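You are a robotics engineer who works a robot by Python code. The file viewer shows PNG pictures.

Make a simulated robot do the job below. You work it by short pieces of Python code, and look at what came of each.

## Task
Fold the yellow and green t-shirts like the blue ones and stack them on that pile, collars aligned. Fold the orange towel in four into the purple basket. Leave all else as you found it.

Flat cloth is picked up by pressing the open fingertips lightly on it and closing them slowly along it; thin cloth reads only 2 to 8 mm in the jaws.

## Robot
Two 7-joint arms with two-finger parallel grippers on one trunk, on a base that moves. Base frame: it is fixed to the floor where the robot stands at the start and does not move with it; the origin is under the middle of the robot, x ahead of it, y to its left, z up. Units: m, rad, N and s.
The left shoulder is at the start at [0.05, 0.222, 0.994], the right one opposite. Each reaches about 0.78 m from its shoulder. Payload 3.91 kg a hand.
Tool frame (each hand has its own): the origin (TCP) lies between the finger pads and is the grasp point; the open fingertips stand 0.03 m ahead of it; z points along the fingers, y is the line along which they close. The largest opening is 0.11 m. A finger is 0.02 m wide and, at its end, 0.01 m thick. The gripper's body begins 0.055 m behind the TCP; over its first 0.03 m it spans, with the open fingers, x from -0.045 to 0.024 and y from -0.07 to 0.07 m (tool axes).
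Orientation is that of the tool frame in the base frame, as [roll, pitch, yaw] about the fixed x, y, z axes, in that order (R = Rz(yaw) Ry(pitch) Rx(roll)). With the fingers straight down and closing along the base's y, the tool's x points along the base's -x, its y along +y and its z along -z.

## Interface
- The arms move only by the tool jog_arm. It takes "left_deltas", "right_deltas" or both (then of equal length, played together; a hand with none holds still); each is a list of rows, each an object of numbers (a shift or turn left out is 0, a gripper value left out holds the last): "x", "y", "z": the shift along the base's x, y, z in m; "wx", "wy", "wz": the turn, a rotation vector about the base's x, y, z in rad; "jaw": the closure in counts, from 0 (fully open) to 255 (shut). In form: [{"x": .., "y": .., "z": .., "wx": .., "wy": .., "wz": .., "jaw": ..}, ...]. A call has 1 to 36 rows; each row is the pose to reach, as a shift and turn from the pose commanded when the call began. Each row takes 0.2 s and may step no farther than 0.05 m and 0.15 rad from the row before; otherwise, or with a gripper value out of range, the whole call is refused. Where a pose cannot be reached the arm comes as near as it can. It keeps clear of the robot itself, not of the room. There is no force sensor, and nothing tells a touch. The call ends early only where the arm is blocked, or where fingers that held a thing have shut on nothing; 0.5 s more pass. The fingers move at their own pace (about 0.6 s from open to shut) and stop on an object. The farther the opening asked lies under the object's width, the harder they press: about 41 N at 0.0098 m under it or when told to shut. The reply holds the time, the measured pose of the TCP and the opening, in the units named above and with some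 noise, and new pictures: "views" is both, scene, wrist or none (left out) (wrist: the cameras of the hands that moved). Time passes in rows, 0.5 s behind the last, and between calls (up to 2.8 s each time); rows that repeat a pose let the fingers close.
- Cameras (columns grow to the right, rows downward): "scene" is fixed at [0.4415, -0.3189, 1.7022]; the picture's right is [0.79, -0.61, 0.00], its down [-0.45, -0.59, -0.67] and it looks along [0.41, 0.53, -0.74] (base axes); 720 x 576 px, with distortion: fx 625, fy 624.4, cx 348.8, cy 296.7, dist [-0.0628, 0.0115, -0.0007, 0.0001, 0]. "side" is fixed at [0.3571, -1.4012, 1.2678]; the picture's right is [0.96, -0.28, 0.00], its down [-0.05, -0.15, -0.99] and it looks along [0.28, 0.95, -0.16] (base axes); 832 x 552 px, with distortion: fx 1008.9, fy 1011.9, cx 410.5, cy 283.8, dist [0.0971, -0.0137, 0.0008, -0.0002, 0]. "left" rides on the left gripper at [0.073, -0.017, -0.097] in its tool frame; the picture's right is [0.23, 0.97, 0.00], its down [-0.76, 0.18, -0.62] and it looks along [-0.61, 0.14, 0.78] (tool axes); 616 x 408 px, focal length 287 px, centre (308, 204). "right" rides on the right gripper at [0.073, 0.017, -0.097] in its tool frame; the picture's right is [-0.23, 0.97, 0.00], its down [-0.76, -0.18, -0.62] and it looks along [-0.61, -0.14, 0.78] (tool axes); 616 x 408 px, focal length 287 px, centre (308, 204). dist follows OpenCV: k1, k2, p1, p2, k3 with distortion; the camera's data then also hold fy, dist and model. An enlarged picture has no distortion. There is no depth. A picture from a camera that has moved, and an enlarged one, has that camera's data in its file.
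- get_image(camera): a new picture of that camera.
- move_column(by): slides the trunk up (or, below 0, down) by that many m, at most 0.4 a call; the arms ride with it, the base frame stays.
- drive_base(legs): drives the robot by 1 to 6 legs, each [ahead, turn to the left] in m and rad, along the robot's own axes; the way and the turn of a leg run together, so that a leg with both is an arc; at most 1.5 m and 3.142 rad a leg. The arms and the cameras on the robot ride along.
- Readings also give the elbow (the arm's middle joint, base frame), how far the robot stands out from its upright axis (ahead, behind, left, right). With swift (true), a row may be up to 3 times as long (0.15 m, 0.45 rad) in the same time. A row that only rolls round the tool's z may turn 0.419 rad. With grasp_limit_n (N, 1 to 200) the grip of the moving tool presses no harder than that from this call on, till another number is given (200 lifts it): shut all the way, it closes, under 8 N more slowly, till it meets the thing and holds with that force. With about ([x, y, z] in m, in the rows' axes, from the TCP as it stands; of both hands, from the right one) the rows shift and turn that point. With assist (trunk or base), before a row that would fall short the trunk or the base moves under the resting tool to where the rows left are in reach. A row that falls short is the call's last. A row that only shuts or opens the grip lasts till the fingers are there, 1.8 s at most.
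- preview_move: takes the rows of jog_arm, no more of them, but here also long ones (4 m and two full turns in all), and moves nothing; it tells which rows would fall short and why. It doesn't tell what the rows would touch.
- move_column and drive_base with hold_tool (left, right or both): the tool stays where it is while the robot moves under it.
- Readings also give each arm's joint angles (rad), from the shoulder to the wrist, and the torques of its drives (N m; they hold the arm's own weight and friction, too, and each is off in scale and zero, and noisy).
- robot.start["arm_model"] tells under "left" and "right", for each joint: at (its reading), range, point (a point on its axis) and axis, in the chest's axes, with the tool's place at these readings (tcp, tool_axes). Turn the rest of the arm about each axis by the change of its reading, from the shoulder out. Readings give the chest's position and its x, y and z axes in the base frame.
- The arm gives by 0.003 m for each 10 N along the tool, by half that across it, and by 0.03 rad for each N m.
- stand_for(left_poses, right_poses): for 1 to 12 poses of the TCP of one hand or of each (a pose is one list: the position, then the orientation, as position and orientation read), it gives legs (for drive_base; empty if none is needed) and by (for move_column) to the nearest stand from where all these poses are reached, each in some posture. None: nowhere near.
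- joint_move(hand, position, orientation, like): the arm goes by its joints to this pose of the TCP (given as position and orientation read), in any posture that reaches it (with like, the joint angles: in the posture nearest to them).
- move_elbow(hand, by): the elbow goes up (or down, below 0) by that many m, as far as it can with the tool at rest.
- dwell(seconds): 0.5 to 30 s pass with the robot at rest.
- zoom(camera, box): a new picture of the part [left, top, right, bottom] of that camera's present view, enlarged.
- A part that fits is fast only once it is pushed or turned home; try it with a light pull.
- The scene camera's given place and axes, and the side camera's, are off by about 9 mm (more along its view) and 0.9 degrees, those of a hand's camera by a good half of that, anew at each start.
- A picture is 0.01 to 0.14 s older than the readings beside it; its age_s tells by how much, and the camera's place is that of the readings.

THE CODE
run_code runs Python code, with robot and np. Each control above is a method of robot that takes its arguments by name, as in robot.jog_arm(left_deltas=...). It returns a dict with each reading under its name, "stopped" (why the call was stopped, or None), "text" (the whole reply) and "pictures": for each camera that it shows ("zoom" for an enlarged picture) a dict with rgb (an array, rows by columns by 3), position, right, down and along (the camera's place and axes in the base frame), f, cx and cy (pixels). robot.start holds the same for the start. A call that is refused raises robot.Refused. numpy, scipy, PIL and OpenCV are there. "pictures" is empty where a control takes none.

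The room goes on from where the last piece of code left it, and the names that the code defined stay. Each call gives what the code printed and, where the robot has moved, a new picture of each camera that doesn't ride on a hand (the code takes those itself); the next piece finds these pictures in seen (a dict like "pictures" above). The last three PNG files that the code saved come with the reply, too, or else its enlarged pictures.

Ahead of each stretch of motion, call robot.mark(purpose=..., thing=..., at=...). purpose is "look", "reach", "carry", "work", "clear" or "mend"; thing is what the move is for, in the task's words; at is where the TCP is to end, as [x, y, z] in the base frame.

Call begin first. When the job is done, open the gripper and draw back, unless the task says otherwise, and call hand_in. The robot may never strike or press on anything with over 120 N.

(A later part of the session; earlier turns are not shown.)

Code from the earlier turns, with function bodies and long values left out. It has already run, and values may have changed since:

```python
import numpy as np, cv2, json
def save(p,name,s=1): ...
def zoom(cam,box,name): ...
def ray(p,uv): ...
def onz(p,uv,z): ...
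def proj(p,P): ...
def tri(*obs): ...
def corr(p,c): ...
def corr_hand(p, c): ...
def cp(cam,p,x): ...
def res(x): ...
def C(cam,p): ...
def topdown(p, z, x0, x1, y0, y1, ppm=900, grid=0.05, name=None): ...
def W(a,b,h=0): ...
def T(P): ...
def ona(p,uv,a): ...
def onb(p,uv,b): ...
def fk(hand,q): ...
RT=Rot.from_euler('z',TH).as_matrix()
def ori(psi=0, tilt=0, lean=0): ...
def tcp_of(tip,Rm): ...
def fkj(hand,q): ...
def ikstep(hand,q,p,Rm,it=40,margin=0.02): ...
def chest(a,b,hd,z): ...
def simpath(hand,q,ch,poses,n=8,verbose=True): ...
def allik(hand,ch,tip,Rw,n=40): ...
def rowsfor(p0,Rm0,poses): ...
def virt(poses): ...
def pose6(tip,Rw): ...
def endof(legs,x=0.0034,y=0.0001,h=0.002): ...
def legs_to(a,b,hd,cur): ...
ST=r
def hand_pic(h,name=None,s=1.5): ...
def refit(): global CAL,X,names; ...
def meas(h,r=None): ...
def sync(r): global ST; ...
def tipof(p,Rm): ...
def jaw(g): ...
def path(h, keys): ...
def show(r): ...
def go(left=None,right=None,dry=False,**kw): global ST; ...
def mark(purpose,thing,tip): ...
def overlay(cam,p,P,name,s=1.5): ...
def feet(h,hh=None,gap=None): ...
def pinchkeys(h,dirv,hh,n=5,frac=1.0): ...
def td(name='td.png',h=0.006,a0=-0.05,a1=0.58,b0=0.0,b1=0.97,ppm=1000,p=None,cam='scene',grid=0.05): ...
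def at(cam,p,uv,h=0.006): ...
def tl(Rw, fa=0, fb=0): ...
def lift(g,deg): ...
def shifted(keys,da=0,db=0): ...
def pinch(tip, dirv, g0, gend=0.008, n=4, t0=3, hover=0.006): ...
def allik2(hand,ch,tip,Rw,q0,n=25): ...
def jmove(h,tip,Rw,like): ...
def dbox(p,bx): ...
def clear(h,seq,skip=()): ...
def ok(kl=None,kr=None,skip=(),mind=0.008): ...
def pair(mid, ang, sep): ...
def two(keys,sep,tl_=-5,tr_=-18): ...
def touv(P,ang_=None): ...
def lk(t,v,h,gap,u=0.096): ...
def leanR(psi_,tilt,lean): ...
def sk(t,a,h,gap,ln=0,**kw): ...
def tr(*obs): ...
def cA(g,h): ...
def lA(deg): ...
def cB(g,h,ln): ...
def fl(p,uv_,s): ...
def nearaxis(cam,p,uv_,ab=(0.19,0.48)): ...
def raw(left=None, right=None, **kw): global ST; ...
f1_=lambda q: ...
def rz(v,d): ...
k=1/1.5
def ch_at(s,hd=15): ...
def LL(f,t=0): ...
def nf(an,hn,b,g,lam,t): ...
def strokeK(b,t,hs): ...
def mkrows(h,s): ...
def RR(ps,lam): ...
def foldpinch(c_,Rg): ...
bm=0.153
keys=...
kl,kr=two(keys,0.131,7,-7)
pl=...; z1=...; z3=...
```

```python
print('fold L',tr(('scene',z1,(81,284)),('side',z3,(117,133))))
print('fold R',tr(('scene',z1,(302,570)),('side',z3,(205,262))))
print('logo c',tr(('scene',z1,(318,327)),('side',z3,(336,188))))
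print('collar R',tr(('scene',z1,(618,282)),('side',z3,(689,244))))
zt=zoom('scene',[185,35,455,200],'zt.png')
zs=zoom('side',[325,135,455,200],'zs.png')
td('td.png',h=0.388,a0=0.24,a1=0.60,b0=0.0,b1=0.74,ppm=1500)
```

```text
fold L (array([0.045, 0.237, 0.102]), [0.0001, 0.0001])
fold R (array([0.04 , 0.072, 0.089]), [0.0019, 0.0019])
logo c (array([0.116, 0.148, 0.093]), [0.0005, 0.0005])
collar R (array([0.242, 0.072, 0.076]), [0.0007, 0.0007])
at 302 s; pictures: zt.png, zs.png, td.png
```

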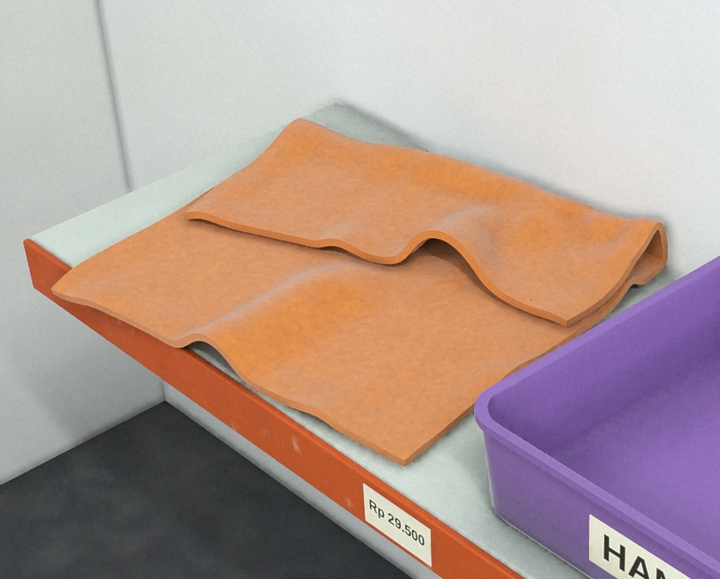

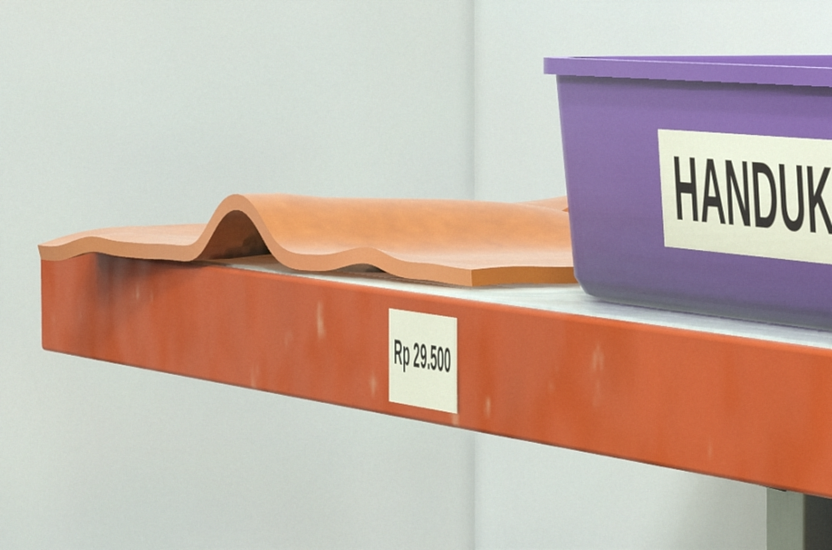

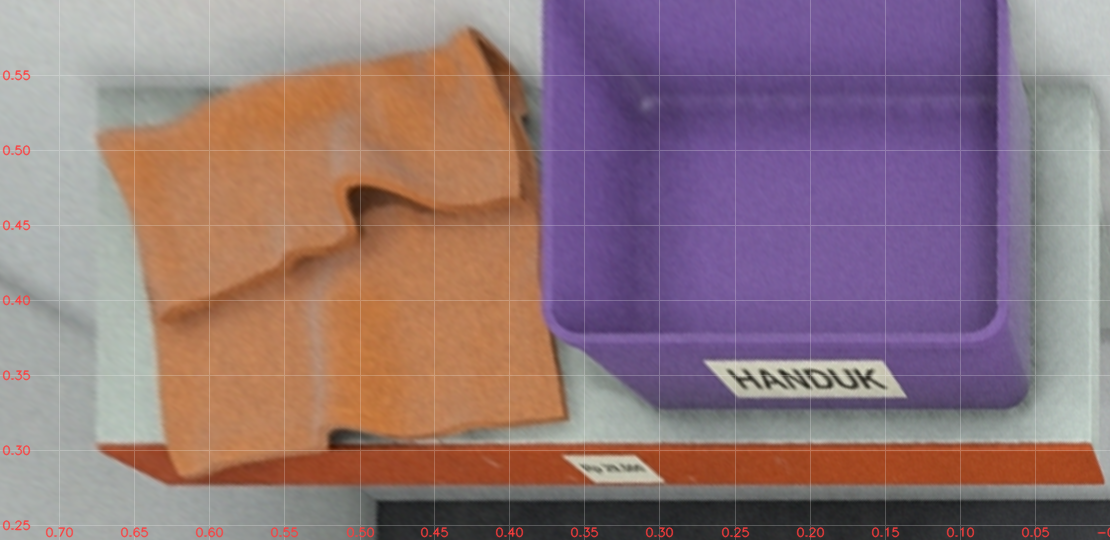

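```python
print('cornerR',tr(('scene',zt,(405,461)),('side',zs,(470,268))),'cornerL',tr(('scene',zt,(52,289)),('side',zs,(39,246))))
print('cornerR bottom',tr(('scene',zt,(405,465)),('side',zs,(470,286))))
print('hump',tr(('scene',zt,(198,340)),('side',zs,(238,195))))
qL=np.array(ST['left_joint angles']); qR=np.array(ST['right_joint angles']); z0=ST['chest position'][2]
c1=chest(-0.192,0.325,17,z0+0.14)
simpath('left',qL,c1,[((0.22,0.43,0.275),LL(45,5)),((0.20,0.53,0.40),LL(25,0)),((0.33,0.585,0.43),LL(3)),((0.335,0.585,0.386),LL(0)),((0.11,0.56,0.40),LL(15)),((0.06,0.56,0.32),LL(5)),((0.24,0.56,0.15),LL(20)),((0.09,0.56,0.02),LL(0))])
simpath('right',qR,c1,[((0.25,0.30,0.275),LL(45,-5)),((0.22,0.35,0.40),LL(25,0)),((0.35,0.385,0.43),LL(3)),((0.35,0.385,0.386),LL(0)),((0.11,0.34,0.40),LL(15,-15)),((0.06,0.34,0.32),LL(5,-10)),((0.24,0.34,0.15),LL(20)),((0.09,0.34,0.02),LL(0)),((0.2,0.3,0.45),LL(35)),((0.33,0.2,0.6),LL(40)),((0.46,0.18,0.58),LL(40)),((0.39,0.18,0.42),LL(25))])
```

```text
cornerR (array([0.321, 0.362, 0.389]), [0.0002, 0.0002]) cornerL (array([0.286, 0.623, 0.384]), [0.0003, 0.0003])
cornerR bottom (array([0.323, 0.364, 0.384]), [0.0006, 0.0006])
hump (array([0.303, 0.502, 0.402]), [0.0025, 0.0025])
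l [0.22 0.43 0.28] err 0.000 q [ 2.17  0.25 -2.13  2.23  0.89 -0.97  0.41] elb [0.01 0.68 0.59] maxb 0.68 wr [0.07 0.45 0.43]
l [0.2  0.53 0.4 ] err 0.000 q [ 2.49  0.55 -2.06  1.98  1.94 -1.11 -0.6 ] elb [-0.09  0.74  0.64] maxb 0.74 wr [0.11 0.53 0.6 ]
l [0.33 0.58 0.43] err 0.000 q [ 2.1   0.06 -2.04  0.62  2.21 -1.72 -1.36] elb [0.04 0.63 0.58] maxb 0.73 wr [0.32 0.58 0.65]
l [0.34 0.58 0.39] err 0.000 q [ 2.02  0.04 -2.06  0.61  2.2  -1.69 -1.37] elb [0.05 0.63 0.56] maxb 0.63 wr [0.34 0.58 0.61]
l [0.11 0.56 0.4 ] err 0.000 q [ 2.59  0.75 -2.04  2.14  2.11 -1.3  -0.66] elb [-0.14  0.77  0.63] maxb 0.77 wr [0.05 0.56 0.61]
l [0.06 0.56 0.32] err 0.000 q [ 2.5   0.78 -2.14  2.32  2.06 -1.24 -0.57] elb [-0.13  0.78  0.61] maxb 0.78 wr [0.04 0.56 0.54]
l [0.24 0.56 0.15] err 0.000 q [ 1.96  0.42 -2.35  1.86  1.38 -0.74 -0.36] elb [0.01 0.73 0.53] maxb 0.78 wr [0.16 0.56 0.36]
l [0.09 0.56 0.02] err 0.000 q [ 1.71  0.41 -2.5   1.96  1.3  -0.72 -0.25] elb [0.02 0.74 0.46] maxb 0.74 wr [0.09 0.56 0.24]
r [0.25 0.3  0.28] err 0.000 q [ 1.31  0.75 -1.35  2.46 -2.46  1.9   0.17] elb [0.19 0.01 0.38] maxb 0.01 wr [0.1  0.28 0.43]
r [0.22 0.35 0.4 ] err 0.000 q [ 1.82  0.49 -1.25  2.03 -1.61  1.98  0.21] elb [0.21 0.09 0.51] maxb 0.09 wr [0.13 0.35 0.6 ]
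r [0.35 0.38 0.43] err 0.000 q [ 1.86  0.23 -1.3   0.99 -1.56  1.98 -0.49] elb [0.2  0.16 0.53] maxb 0.16 wr [0.34 0.39 0.65]
r [0.35 0.38 0.39] err 0.000 q [ 1.78  0.26 -1.31  1.04 -1.55  1.94 -0.47] elb [0.21 0.15 0.5 ] maxb 0.16 wr [0.35 0.39 0.61]
r [0.11 0.34 0.4 ] err 0.000 q [ 1.81  0.59 -1.04  2.34 -1.31  1.79  0.49] elb [0.2  0.05 0.51] maxb 0.13 wr [0.05 0.28 0.61]
r [0.06 0.34 0.32] err 0.000 q [ 1.67  0.52 -1.19  2.46 -1.35  1.69  0.69] elb [0.21 0.08 0.47] maxb 0.08 wr [0.04 0.3  0.54]
r [0.24 0.34 0.15] err 0.000 q [ 1.39  0.6  -1.67  2.07 -2.14  1.55  0.24] elb [0.21 0.06 0.39] maxb 0.07 wr [0.16 0.34 0.36]
r [0.09 0.34 0.02] err 0.000 q [ 1.07  0.51 -1.8   2.06 -2.19  1.39  0.39] elb [0.18 0.07 0.3 ] maxb 0.07 wr [0.09 0.34 0.24]
r [0.2  0.3  0.45] err 0.000 q [ 2.1   0.63 -1.31  2.2  -1.48  1.95  0.25] elb [0.17 0.04 0.57] maxb 0.07 wr [0.07 0.3  0.63]
r [0.33 0.2  0.6 ] err 0.000 q [ 2.26  0.8  -1.31  1.62 -1.69  1.98 -0.56] elb [ 0.14 -0.01  0.58] maxb 0.02 wr [0.19 0.2  0.77]
r [0.46 0.18 0.58] err 0.000 q [ 2.14  0.71 -1.4   1.19 -1.85  1.72 -0.89] elb [0.16 0.01 0.57] maxb 0.01 wr [0.32 0.18 0.75]
r [0.39 0.18 0.42] err 0.000 q [ 1.91  0.96 -1.42  1.68 -1.7   1.74 -0.6 ] elb [ 0.16 -0.04  0.5 ] maxb 0.01 wr [0.3  0.18 0.62]
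at 302 s; pictures: none, as the robot has not moved
```

```python
mark('reach','orange towel',(0.35,0.385,0.42))
r=robot.move_column(by=0.135); sync(r); show(r)
r=robot.drive_base(legs=[[0.25,float(np.radians(24))]]); sync(r); show(r)
print(np.degrees(np.arctan2(*(RT.T@np.array(r['chest axes'])[0])[1::-1])))
```

```text
t 304.4 stopped None
left tip [-0.0162  0.2186  0.27  ] cmd [-0.0162  0.2186  0.27  ] gap 0.0367 elb [-0.11  0.47  0.58] q [ 2.13  0.01 -2.05  2.09  1.05 -1.29  0.73] tq [7.01, 3.5, 6.03, -2.52, -0.46, -0.26, -0.02]
right tip [-0.0159  0.0877  0.2724] cmd [-0.0159  0.0877  0.2724] gap 0.0371 elb [-0.3 -0.2  0.4] q [ 1.29  1.11 -1.33  2.44 -2.4   1.23 -0.34] tq [9.06, 2.88, 5.21, 2.13, -0.48, -0.28, 0.19]
chest [-0.44   0.303  0.432]
t 306.5 stopped None
left tip [0.2255 0.4182 0.2698] cmd [0.2255 0.4182 0.2698] gap 0.0367 elb [0.04 0.61 0.58] q [ 2.13  0.01 -2.05  2.09  1.05 -1.3   0.73] tq [6.61, 2.34, 5.64, -2.79, -0.58, -0.21, 0.01]
right tip [0.2792 0.2982 0.2718] cmd [0.2792 0.2982 0.2718] gap 0.0371 elb [ 0.13 -0.08  0.4 ] q [ 1.29  1.11 -1.33  2.43 -2.4   1.23 -0.34] tq [8.25, 1.92, 5.19, 1.7, -0.57, -0.32, 0.28]
chest [-0.196  0.325  0.432]
16.753179437832465
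at 307 s; pictures: scene, side
```

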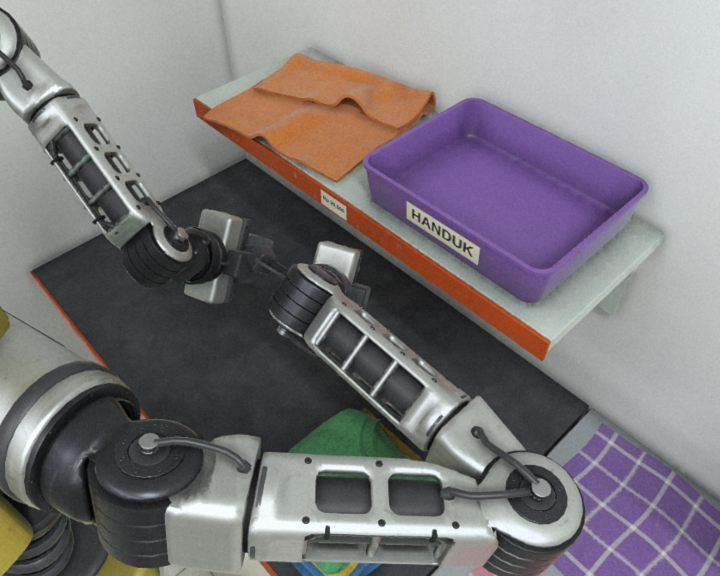

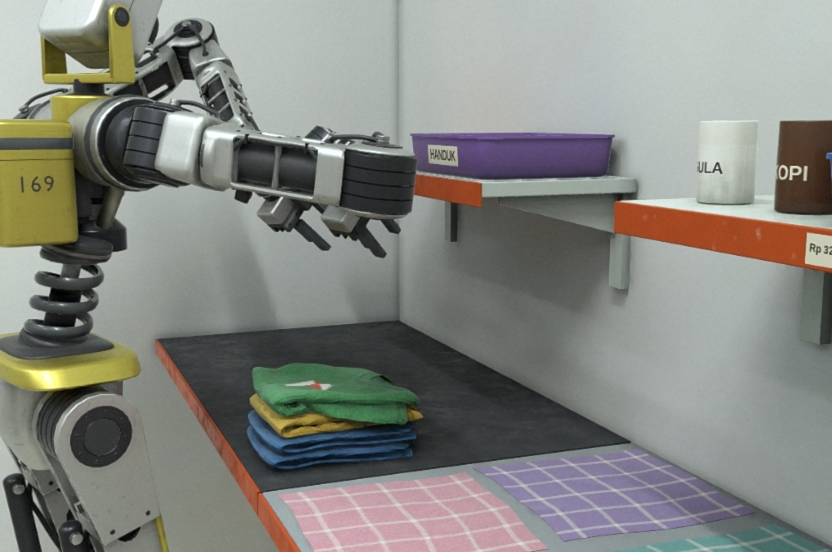

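```python
pR=np.array([0.3605,0.389,0.386]); pL=np.array([0.3355,0.601,0.386])
kl=[(4,(0.205,0.48,0.33),tl(ori(-76,4),38),0.04),(8,(0.225,0.55,0.41),tl(ori(-80,1),24),0.045),(12,(0.30,0.593,0.435),tl(ori(-82),8),None),(15,pL+[0,0,0.035],ori(-82),None)]
kr=[(4,(0.245,0.335,0.325),tl(ori(-74,-6),40),0.04),(8,(0.25,0.37,0.41),tl(ori(-79,-3),25),0.045),(12,(0.325,0.386,0.43),tl(ori(-82),9),None),(15,pR+[0,0,0.035],ori(-82),None)]
if ok(kl,kr):
    mark('reach','orange towel',pR)
    r=go(kl,kr)
    pl=hand_pic('left'); pr=hand_pic('right')
    overlay('left',pl,feet('left',0.389),'l.png'); overlay('right',pr,feet('right',0.389),'r.png')
    zs2=zoom('side',[310,100,450,200],'zs2.png')
```

```text
right near {'shelf': (0.028, 'body', 1), 'basket': (0.036, 'elbow', 6)}
t 310.6 stopped None
left tip [0.334  0.601  0.4204] cmd [0.3355 0.601  0.421 ] gap 0.0459 elb [0.06 0.58 0.54] q [ 1.97 -0.12 -1.9   0.16  2.   -1.9  -1.45] tq [10.22, 1.31, 1.68, -2.16, -0.03, 0.01, 0.05]
right tip [0.3606 0.389  0.4209] cmd [0.3605 0.389  0.421 ] gap 0.0459 elb [0.19 0.18 0.54] q [ 1.96  0.15 -1.56  0.77 -1.35  1.9  -0.76] tq [15.57, 1.34, 3.24, 0.62, 0.06, -0.21, 0.26]
chest [-0.196  0.325  0.431]
at 311 s; pictures: scene, side, l.png, r.png, zs2.png
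```

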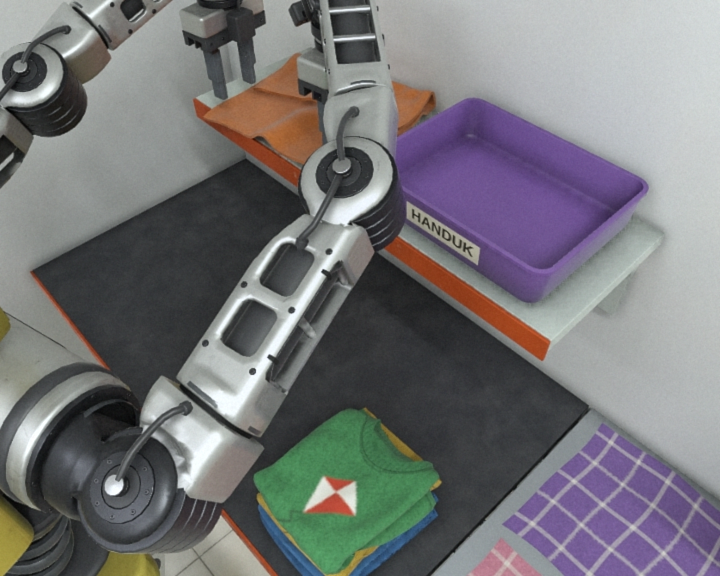

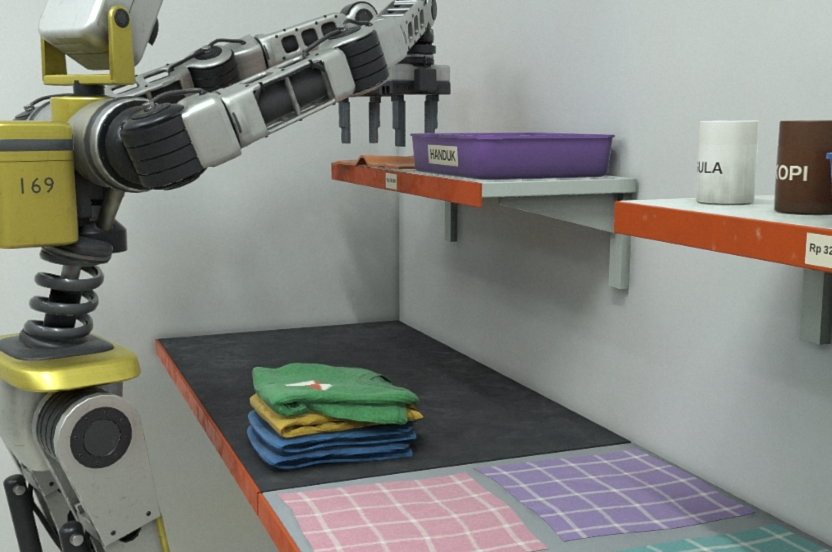

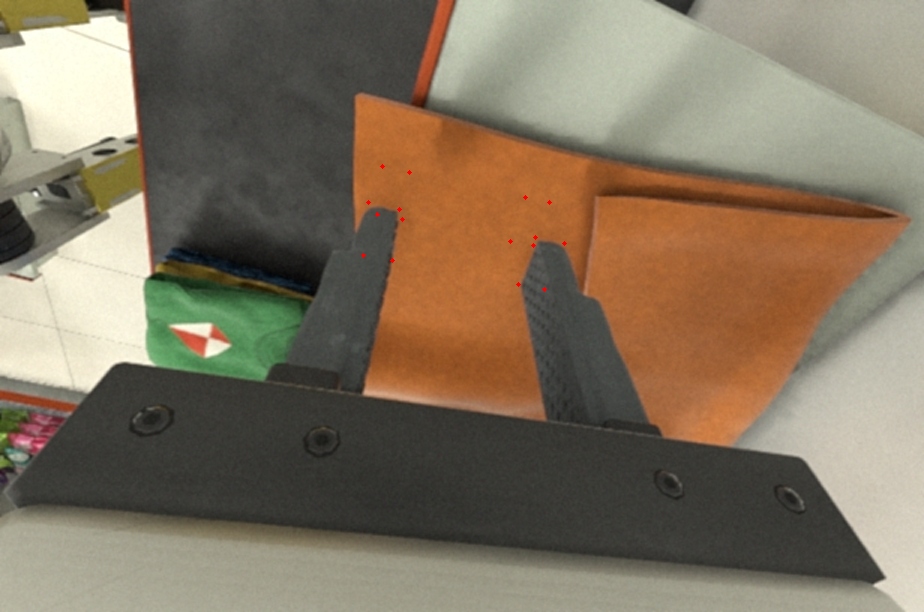

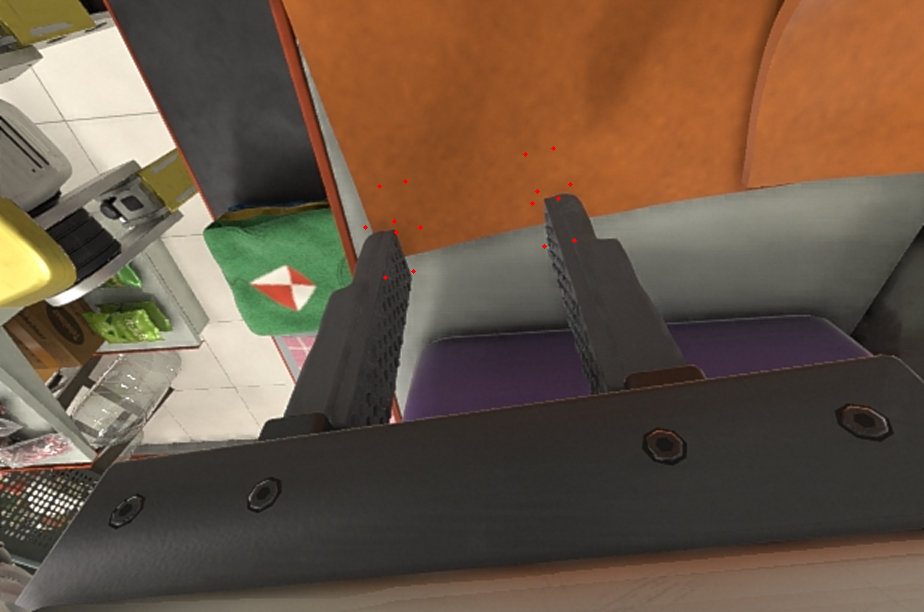

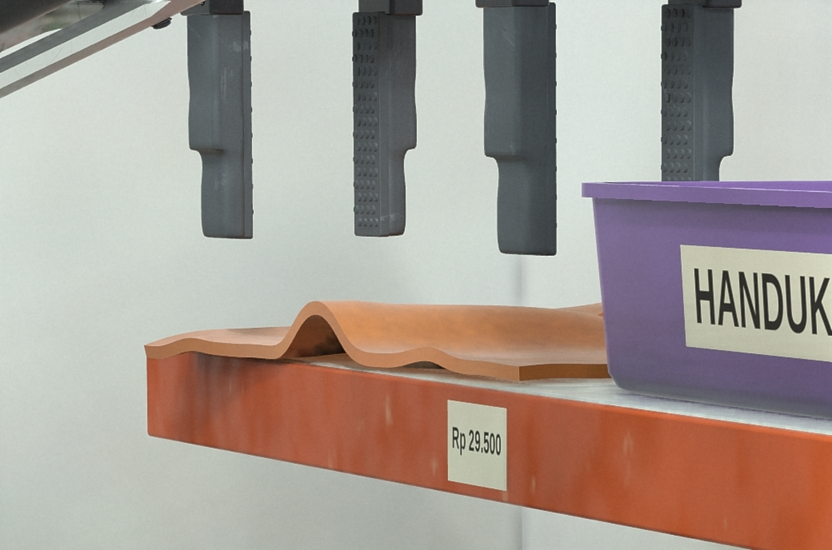

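```python
cs=C('side',zs2)
print('Lnear tip',onb(cs,(215,238),0.588).round(4),'Rnear tip',onb(cs,(520,254),0.376).round(4))
print('cornerL',tr(('left',pl,(356*k,95*k)),('side',zs2,(146,346))),tr(('left',pl,(356*k,95*k)),('scene',zt,(52,289))))
print('flapL',tr(('left',pl,(597*k,198*k)),('scene',zt,(184,214))),'flapR',tr(('right',pr,(745*k,187*k)),('scene',zt,(567,322))))
print('cornerR top',onb(cs,(520,366),0.362).round(4),'bottom',onb(cs,(520,380),0.362).round(4))
print('foldL',tr(('left',pl,(908*k,217*k)),('scene',zt,(299,120))))
```

```text
Lnear tip [0.2992 0.588  0.4209] Rnear tip [0.3275 0.376  0.4209]
cornerL (array([0.286, 0.626, 0.384]), [0.0008, 0.0008]) (array([0.286, 0.625, 0.383]), [0.001, 0.001])
flapL (array([0.381, 0.624, 0.392]), [0.0007, 0.0007]) flapR (array([0.461, 0.385, 0.394]), [0.0003, 0.0003])
cornerR top [0.3222 0.362  0.3882] bottom [0.3222 0.362  0.3841]
foldL (array([0.5  , 0.661, 0.393]), [0.0013, 0.0013])
at 311 s; pictures: none, as the robot has not moved
```

```python
pR=np.array([0.3615,0.388,0.3851]); pL=np.array([0.3355,0.603,0.3851])
kl=pinch(pL,(0,0),0.045,gend=0.008,n=6,t0=3); kr=pinch(pR,(0,0),0.045,gend=0.008,n=6,t0=3)
if ok(kl,kr):
    mark('reach','orange towel',pR)
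    r=go(kl,kr)
    pl=hand_pic('left','l.png'); pr=hand_pic('right','r.png'); zs2=zoom('side',[310,110,450,210],'zs2.png')
```

```text
right near {'basket': (0.015, 'body', 3)}
t 328.4 stopped None
left tip [0.3351 0.6026 0.3871] cmd [0.3355 0.603  0.3851] gap 0.0065 elb [0.06 0.63 0.54] q [ 1.96  0.05 -1.87  0.51  2.   -1.78 -1.28] tq [9.3, 0.0, 3.07, -2.18, 0.04, 0.16, 0.02]
right tip [0.3609 0.3879 0.3878] cmd [0.3615 0.388  0.3851] gap 0.0058 elb [0.2  0.16 0.53] q [ 1.91  0.22 -1.57  0.9  -1.36  1.83 -0.7 ] tq [13.54, 0.78, 3.15, 0.9, 0.16, -0.22, 0.25]
chest [-0.197  0.324  0.432]
at 328 s; pictures: scene, side, l.png, r.png, zs2.png
```

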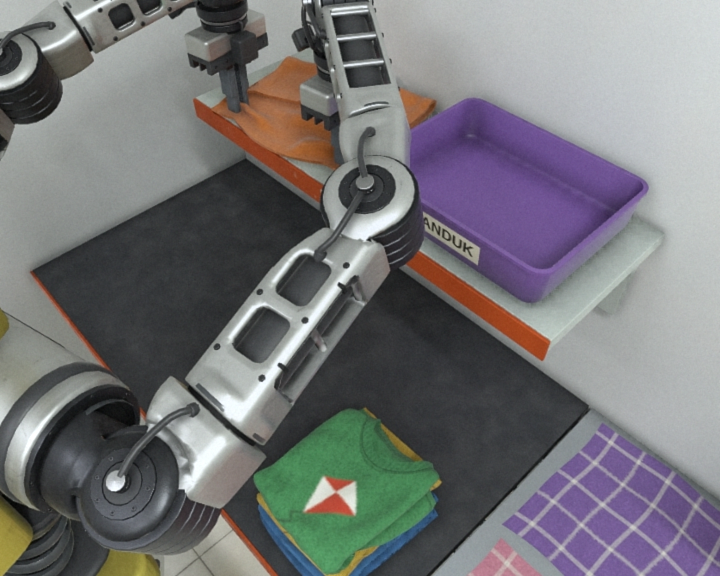

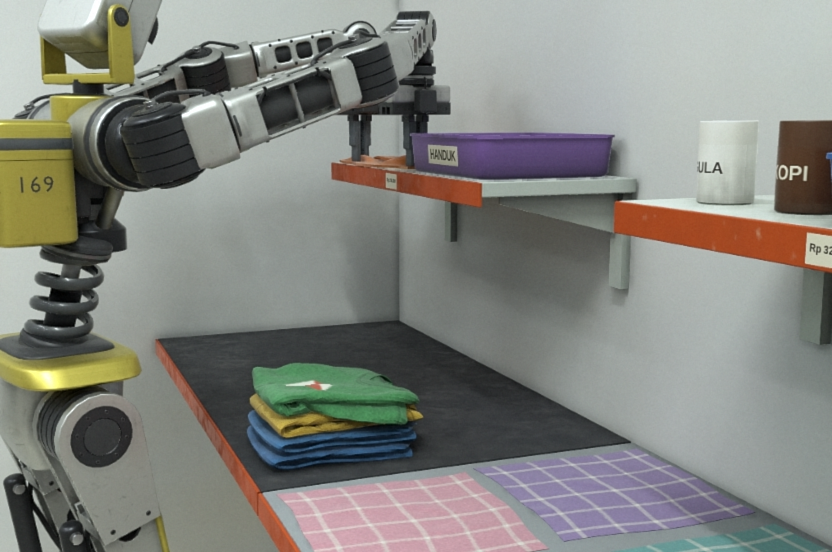

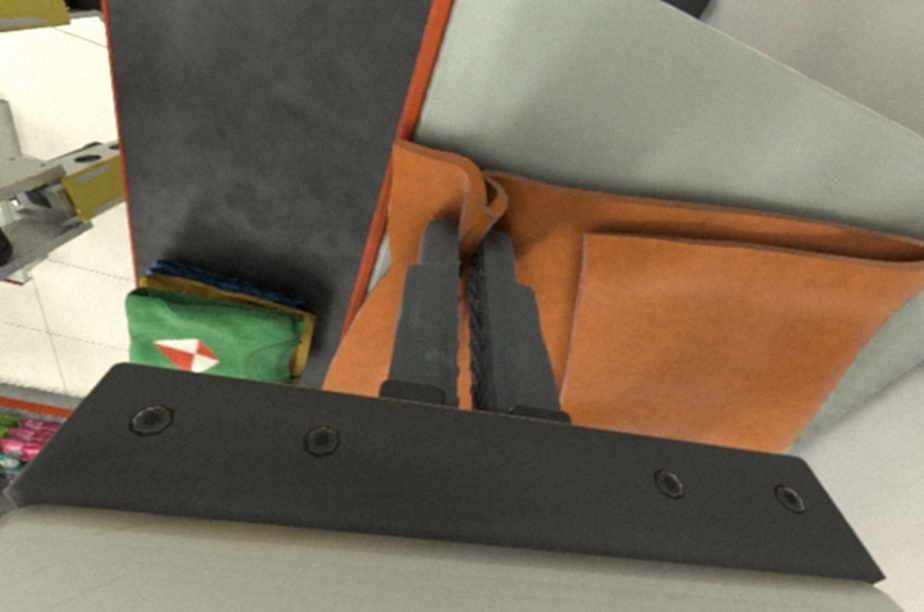

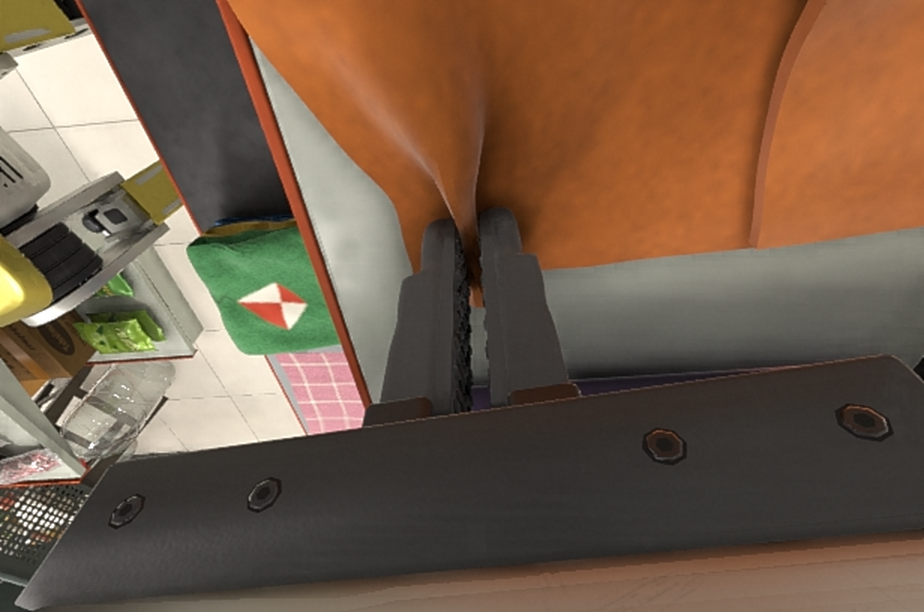

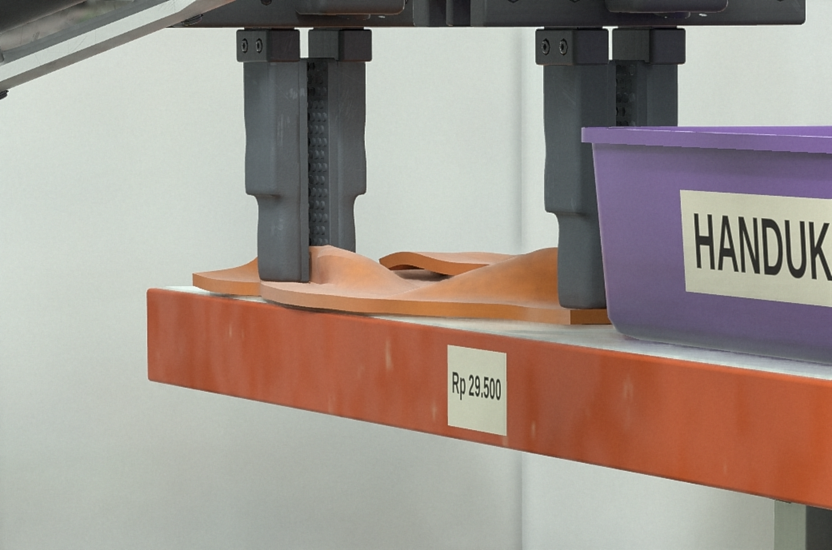

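```python
keys=[(3,(0.335,0.495,0.415),96,dict(lean=-6,sep=0.218)),(7,(0.27,0.492,0.46),94,dict(lean=-16,sep=0.221)),(11,(0.205,0.485,0.48),92,dict(lean=-18)),(16,(0.15,0.475,0.455),90,dict(lean=-14,tr=-6)),(21,(0.105,0.465,0.385),90,dict(lean=-8,tr=-8))]
kl,kr=two(keys,0.222,0,0)
if ok(kl,kr):
    mark('carry','orange towel',kr[-1][1])
    r=go(kl,kr)
    pl=hand_pic('left','l.png'); pr=hand_pic('right','r.png'); z3=zoom('side',[150,120,420,440],'z3.png')
```

```text
right near {'basket': (0.028, 'body', 1)}
t 333.2 stopped None
left tip [0.1048 0.5756 0.3854] cmd [0.105 0.576 0.385] gap 0.0061 elb [-0.11  0.79  0.58] q [ 2.33  0.81 -1.81  2.06  2.06 -1.53 -0.66] tq [5.87, -4.09, 6.6, -4.04, -0.03, 0.03, 0.0]
right tip [0.1048 0.354  0.3871] cmd [0.105 0.354 0.387] gap 0.0044 elb [0.16 0.05 0.59] q [ 2.2   0.57 -1.51  2.18 -1.09  1.5   0.35] tq [8.46, 0.25, 3.88, -2.64, 0.0, -0.14, 0.22]
chest [-0.196  0.324  0.432]
at 335 s; pictures: scene, side, l.png, r.png, z3.png
```

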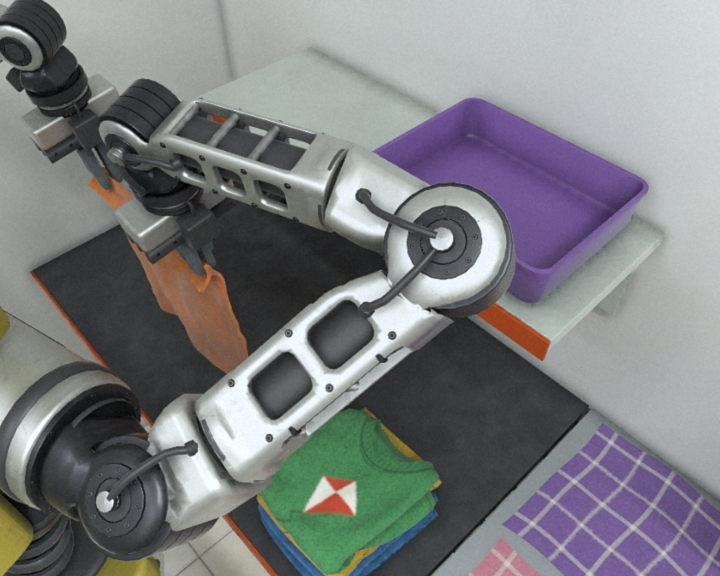

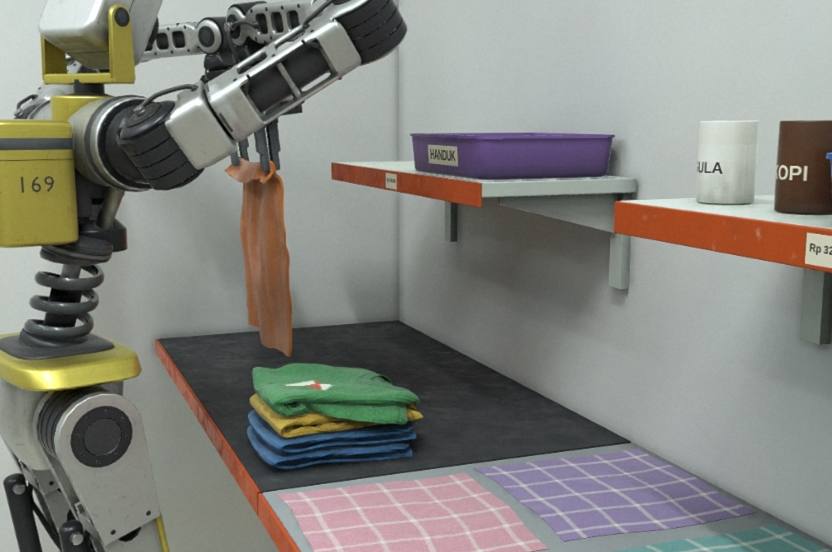

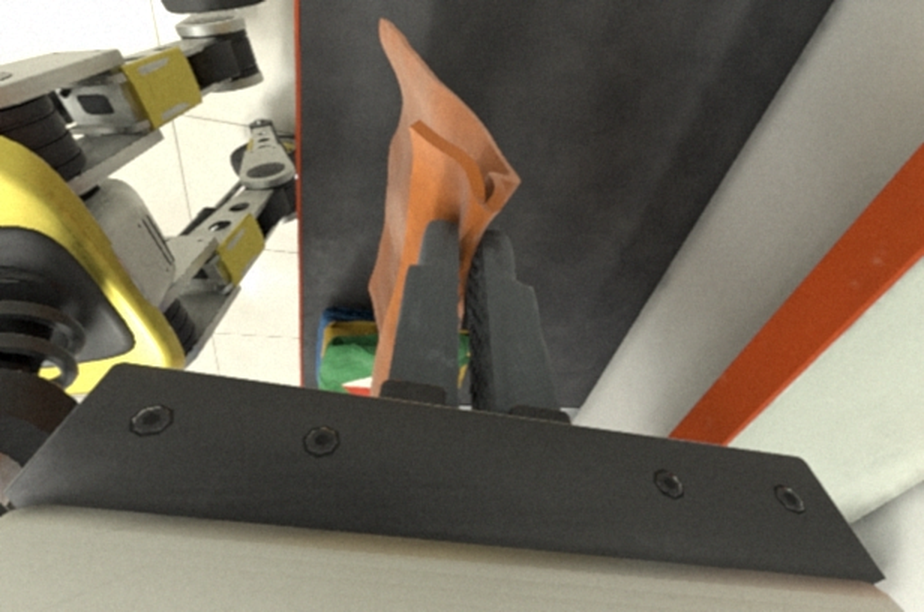

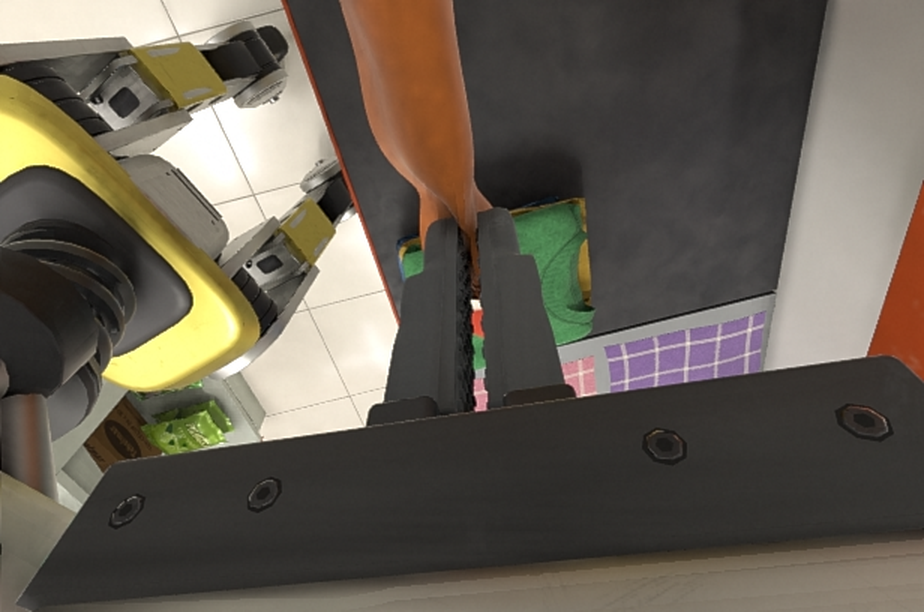

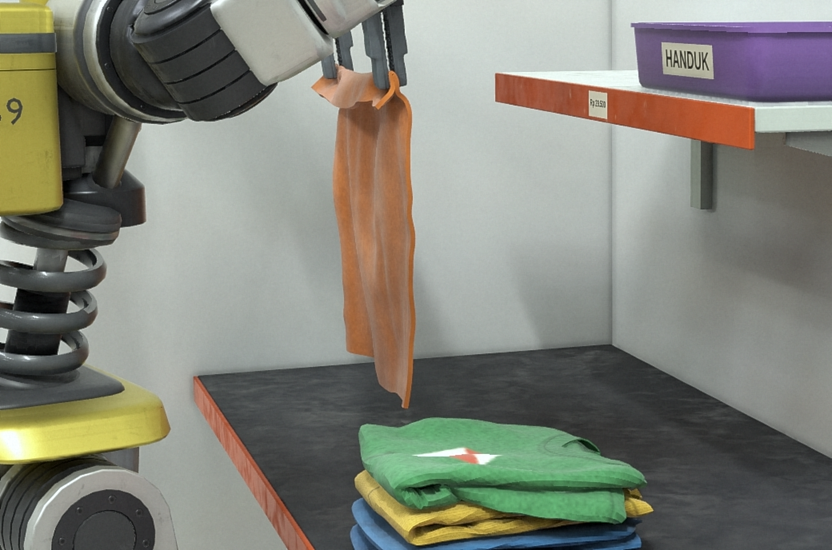

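```python
print('BL',tr(('left',pl,(384*k,20*k)),('side',z3,(347,351))),'BR',onb(C('side',z3),(406,406),0.33).round(3))
keys=[(4,(0.062,0.465,0.315),90,dict(lean=-4,tr=-8)),(6,(0.075,0.465,0.285),90,dict(lean=-5,tr=-7)),(9,(0.135,0.465,0.235),90,dict(lean=-10,tr=-4)),(12,(0.20,0.465,0.175),90,dict(lean=-15)),(15,(0.243,0.465,0.13),90,dict(lean=-16)),(18,(0.215,0.465,0.098),90,dict(lean=-13)),(21,(0.175,0.465,0.065),90,dict(lean=-8))]
kl,kr=two(keys,0.222,0,0)
if ok(kl,kr):
    mark('work','orange towel',kr[-1][1])
    r=go(kl,kr)
    pl=hand_pic('left','l.png'); pr=hand_pic('right','r.png'); td('td.png',h=0.008,a0=-0.02,a1=0.36,b0=0.22,b1=0.70,ppm=1800)
```

```text
BL (array([0.092, 0.599, 0.095]), [0.0186, 0.0186]) BR [0.107 0.33  0.095]
right near {'shelf': (0.027, 'elbow', 21), 'basket': (0.031, 'elbow', 20)}
t 342.7 stopped None
left tip [0.1753 0.5747 0.0657] cmd [0.175 0.576 0.065] gap 0.0061 elb [-0.01  0.77  0.44] q [ 1.64  0.56 -2.18  1.84  1.33 -0.93 -0.5 ] tq [7.87, -0.1, 6.63, 0.0, -0.16, 0.06, 0.01]
right tip [0.1745 0.3533 0.0672] cmd [0.175 0.354 0.067] gap 0.0044 elb [0.21 0.11 0.43] q [ 1.6   0.39 -2.13  1.98 -1.94  1.12  0.43] tq [11.91, 1.33, 4.39, 2.31, 0.03, -0.06, 0.19]
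chest [-0.196  0.324  0.432]
at 343 s; pictures: scene, side, l.png, r.png, td.png
```

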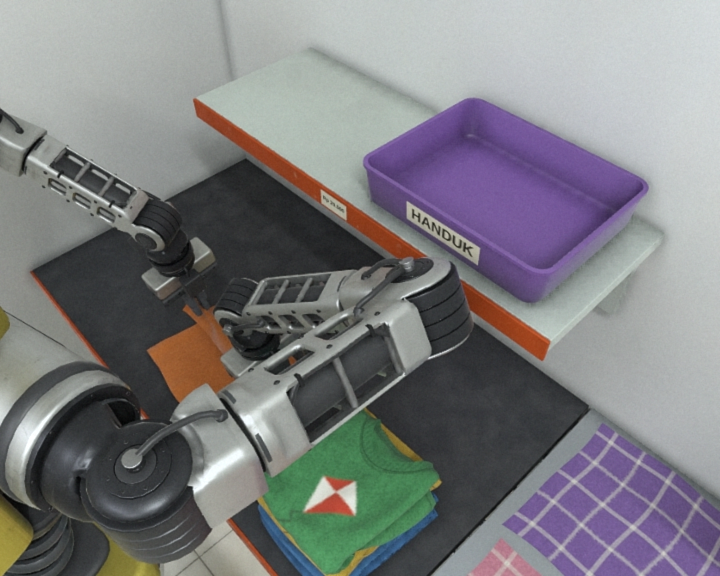

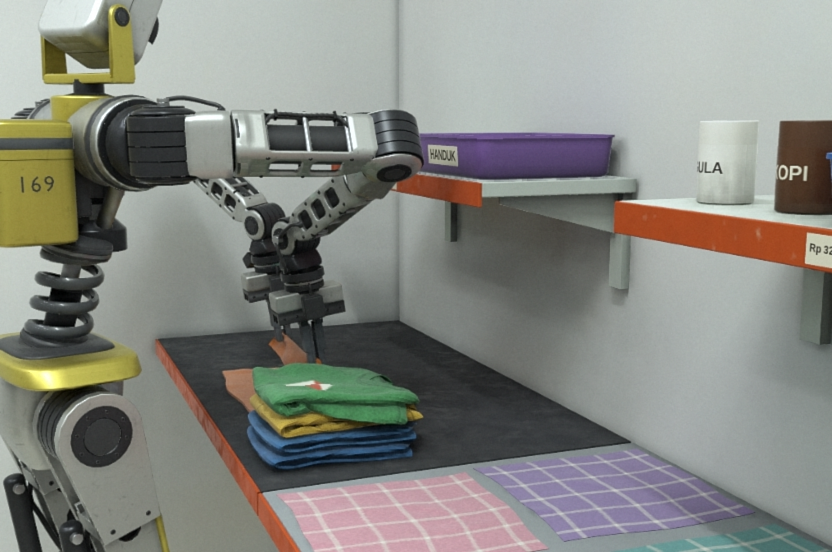

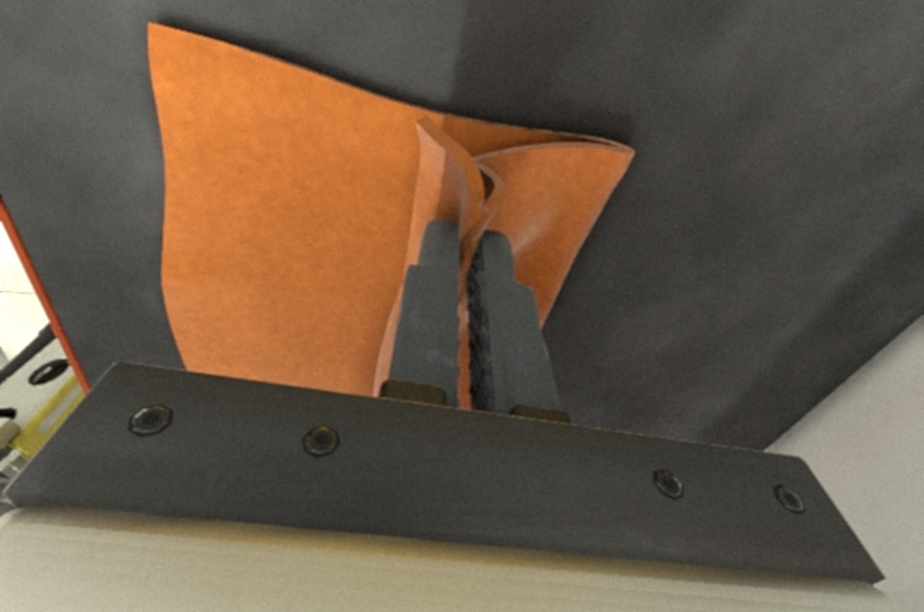

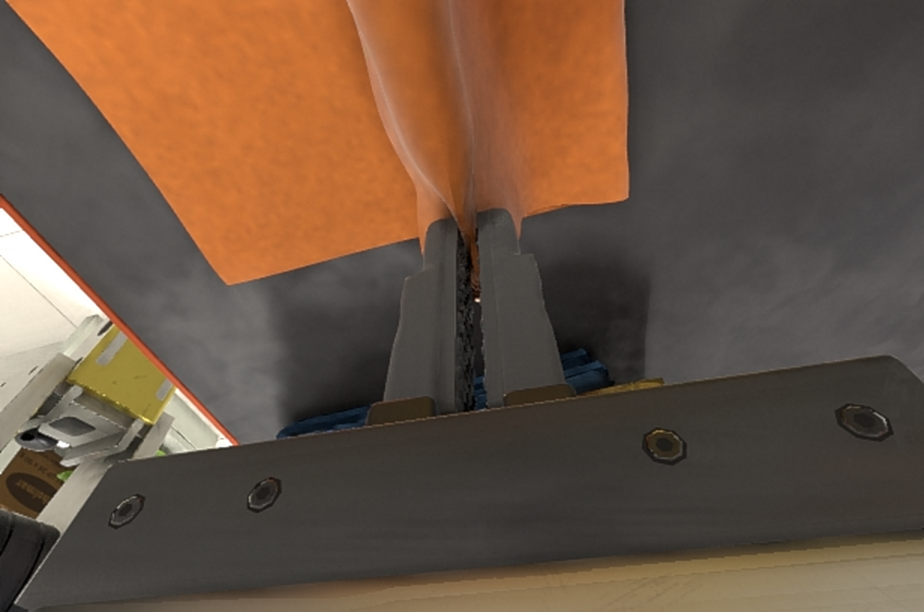

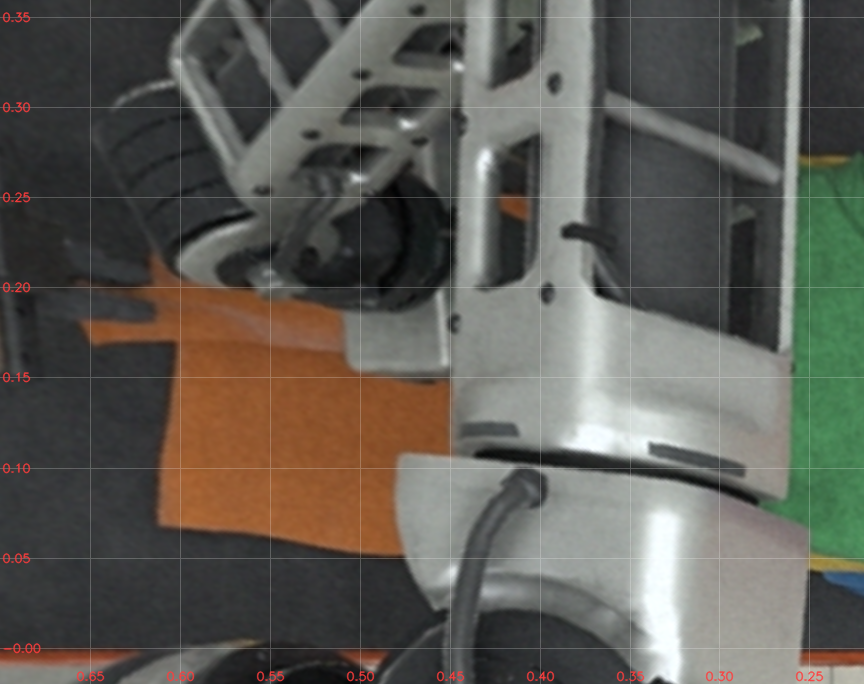

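```python
print('BL',at('left',pl,(148*k,23*k),0.007),'BR',at('right',pr,(226*k,285*k),0.007))
print('near edge',at('left',pl,(162*k,280*k),0.007),at('left',pl,(184*k,365*k),0.007),at('right',pr,(12*k,3*k),0.007),at('right',pr,(150*k,175*k),0.007))
print('foldL',at('left',pl,(634*k,152*k),0.013),'foldR',at('right',pr,(629*k,199*k),0.013),at('right',pr,(624*k,3*k),0.013))
print('left side',at('left',pl,(420*k,108*k),0.007),'right side',at('right',pr,(415*k,238*k),0.007))
ps=robot.get_image(camera='scene')['pictures']['scene']; zs3=zoom('side',[215,300,375,420],'zs3.png'); z1=zoom('scene',[135,270,275,410],'z1.png')
zl=zoom('left',[240,50,440,190],'zl.png')
```

```text
BL [0.066 0.611 0.007] BR [0.056 0.329 0.007]
near edge [0.051 0.502 0.007] [0.052 0.442 0.007] [0.053 0.444 0.007] [0.057 0.384 0.007]
foldL [0.254 0.603 0.013] foldR [0.252 0.319 0.013] [0.25  0.397 0.013]
left side [0.159 0.602 0.007] right side [0.15  0.326 0.007]
at 343 s; pictures: zs3.png, z1.png, zl.png
```

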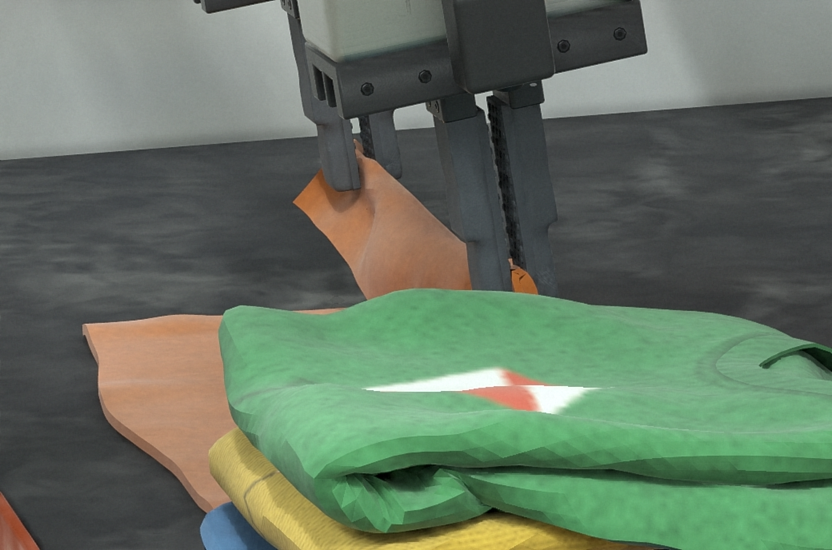

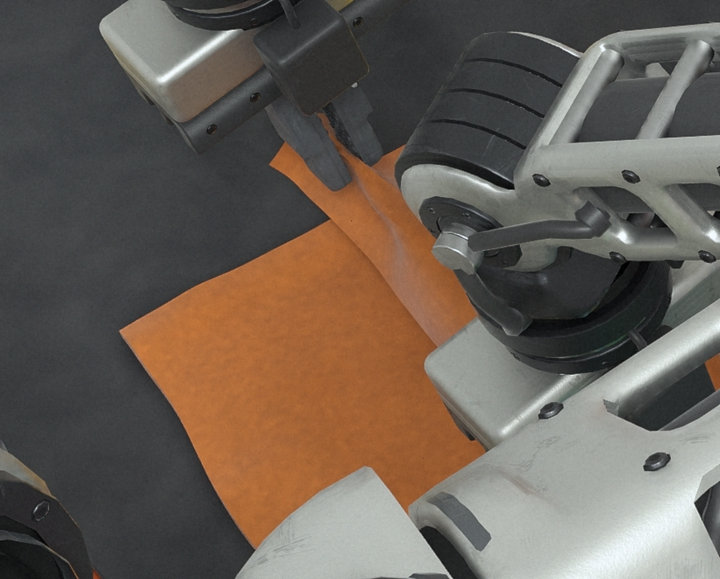

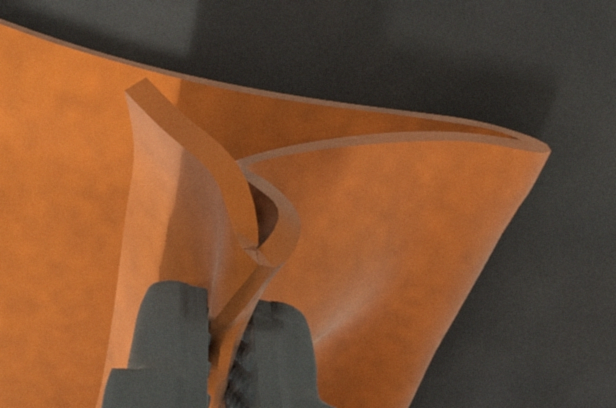

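```python
def unp(p,tilt=0):
    p=np.array(p); R_=ori(-91,tilt)
    K=[(3,p+[0.018,0,0.026],tl(R_,3),None),(5,p+[0.002,0,0.006],R_,None),(6,p,None,None)]
    for i,g in enumerate([0.016,0.027,0.038,0.048]):
        K.append((7+i,p-np.array([(g-0.006)/2*min(1,1+0*i),0,0]),None,g))
    K+=[(11,None,None,0.048),(13,p+[-0.022,0,0.04],None,None)]
    return K
kl=unp((0.128,0.585,0.0112)); kr=unp((0.117,0.356,0.0112))
if ok(kl,kr):
    mark('work','orange towel',kr[-1][1])
    r=go(kl,kr)
    pl=hand_pic('left','l.png'); pr=hand_pic('right','r.png'); z1=zoom('scene',[135,270,275,410],'z1.png')
```

```text
right near {'shelf': (0.019, 'elbow', 4), 'basket': (0.031, 'elbow', 1)}
t 346.0 stopped None
left tip [0.1059 0.5832 0.0517] cmd [0.106  0.585  0.0512] gap 0.0479 elb [-0.03  0.79  0.43] q [ 1.59  0.67 -2.17  1.97  1.32 -1.02 -0.52] tq [6.98, -1.2, 6.69, 0.19, 0.11, 0.01, 0.03]
right tip [0.0948 0.3547 0.0508] cmd [0.095  0.356  0.0512] gap 0.0476 elb [0.21 0.13 0.4 ] q [ 1.51  0.34 -2.12  2.07 -1.92  1.12  0.57] tq [11.63, 0.49, 4.22, 2.33, 0.15, -0.17, 0.24]
chest [-0.196  0.324  0.433]
at 346 s; pictures: scene, side, l.png, r.png, z1.png
```

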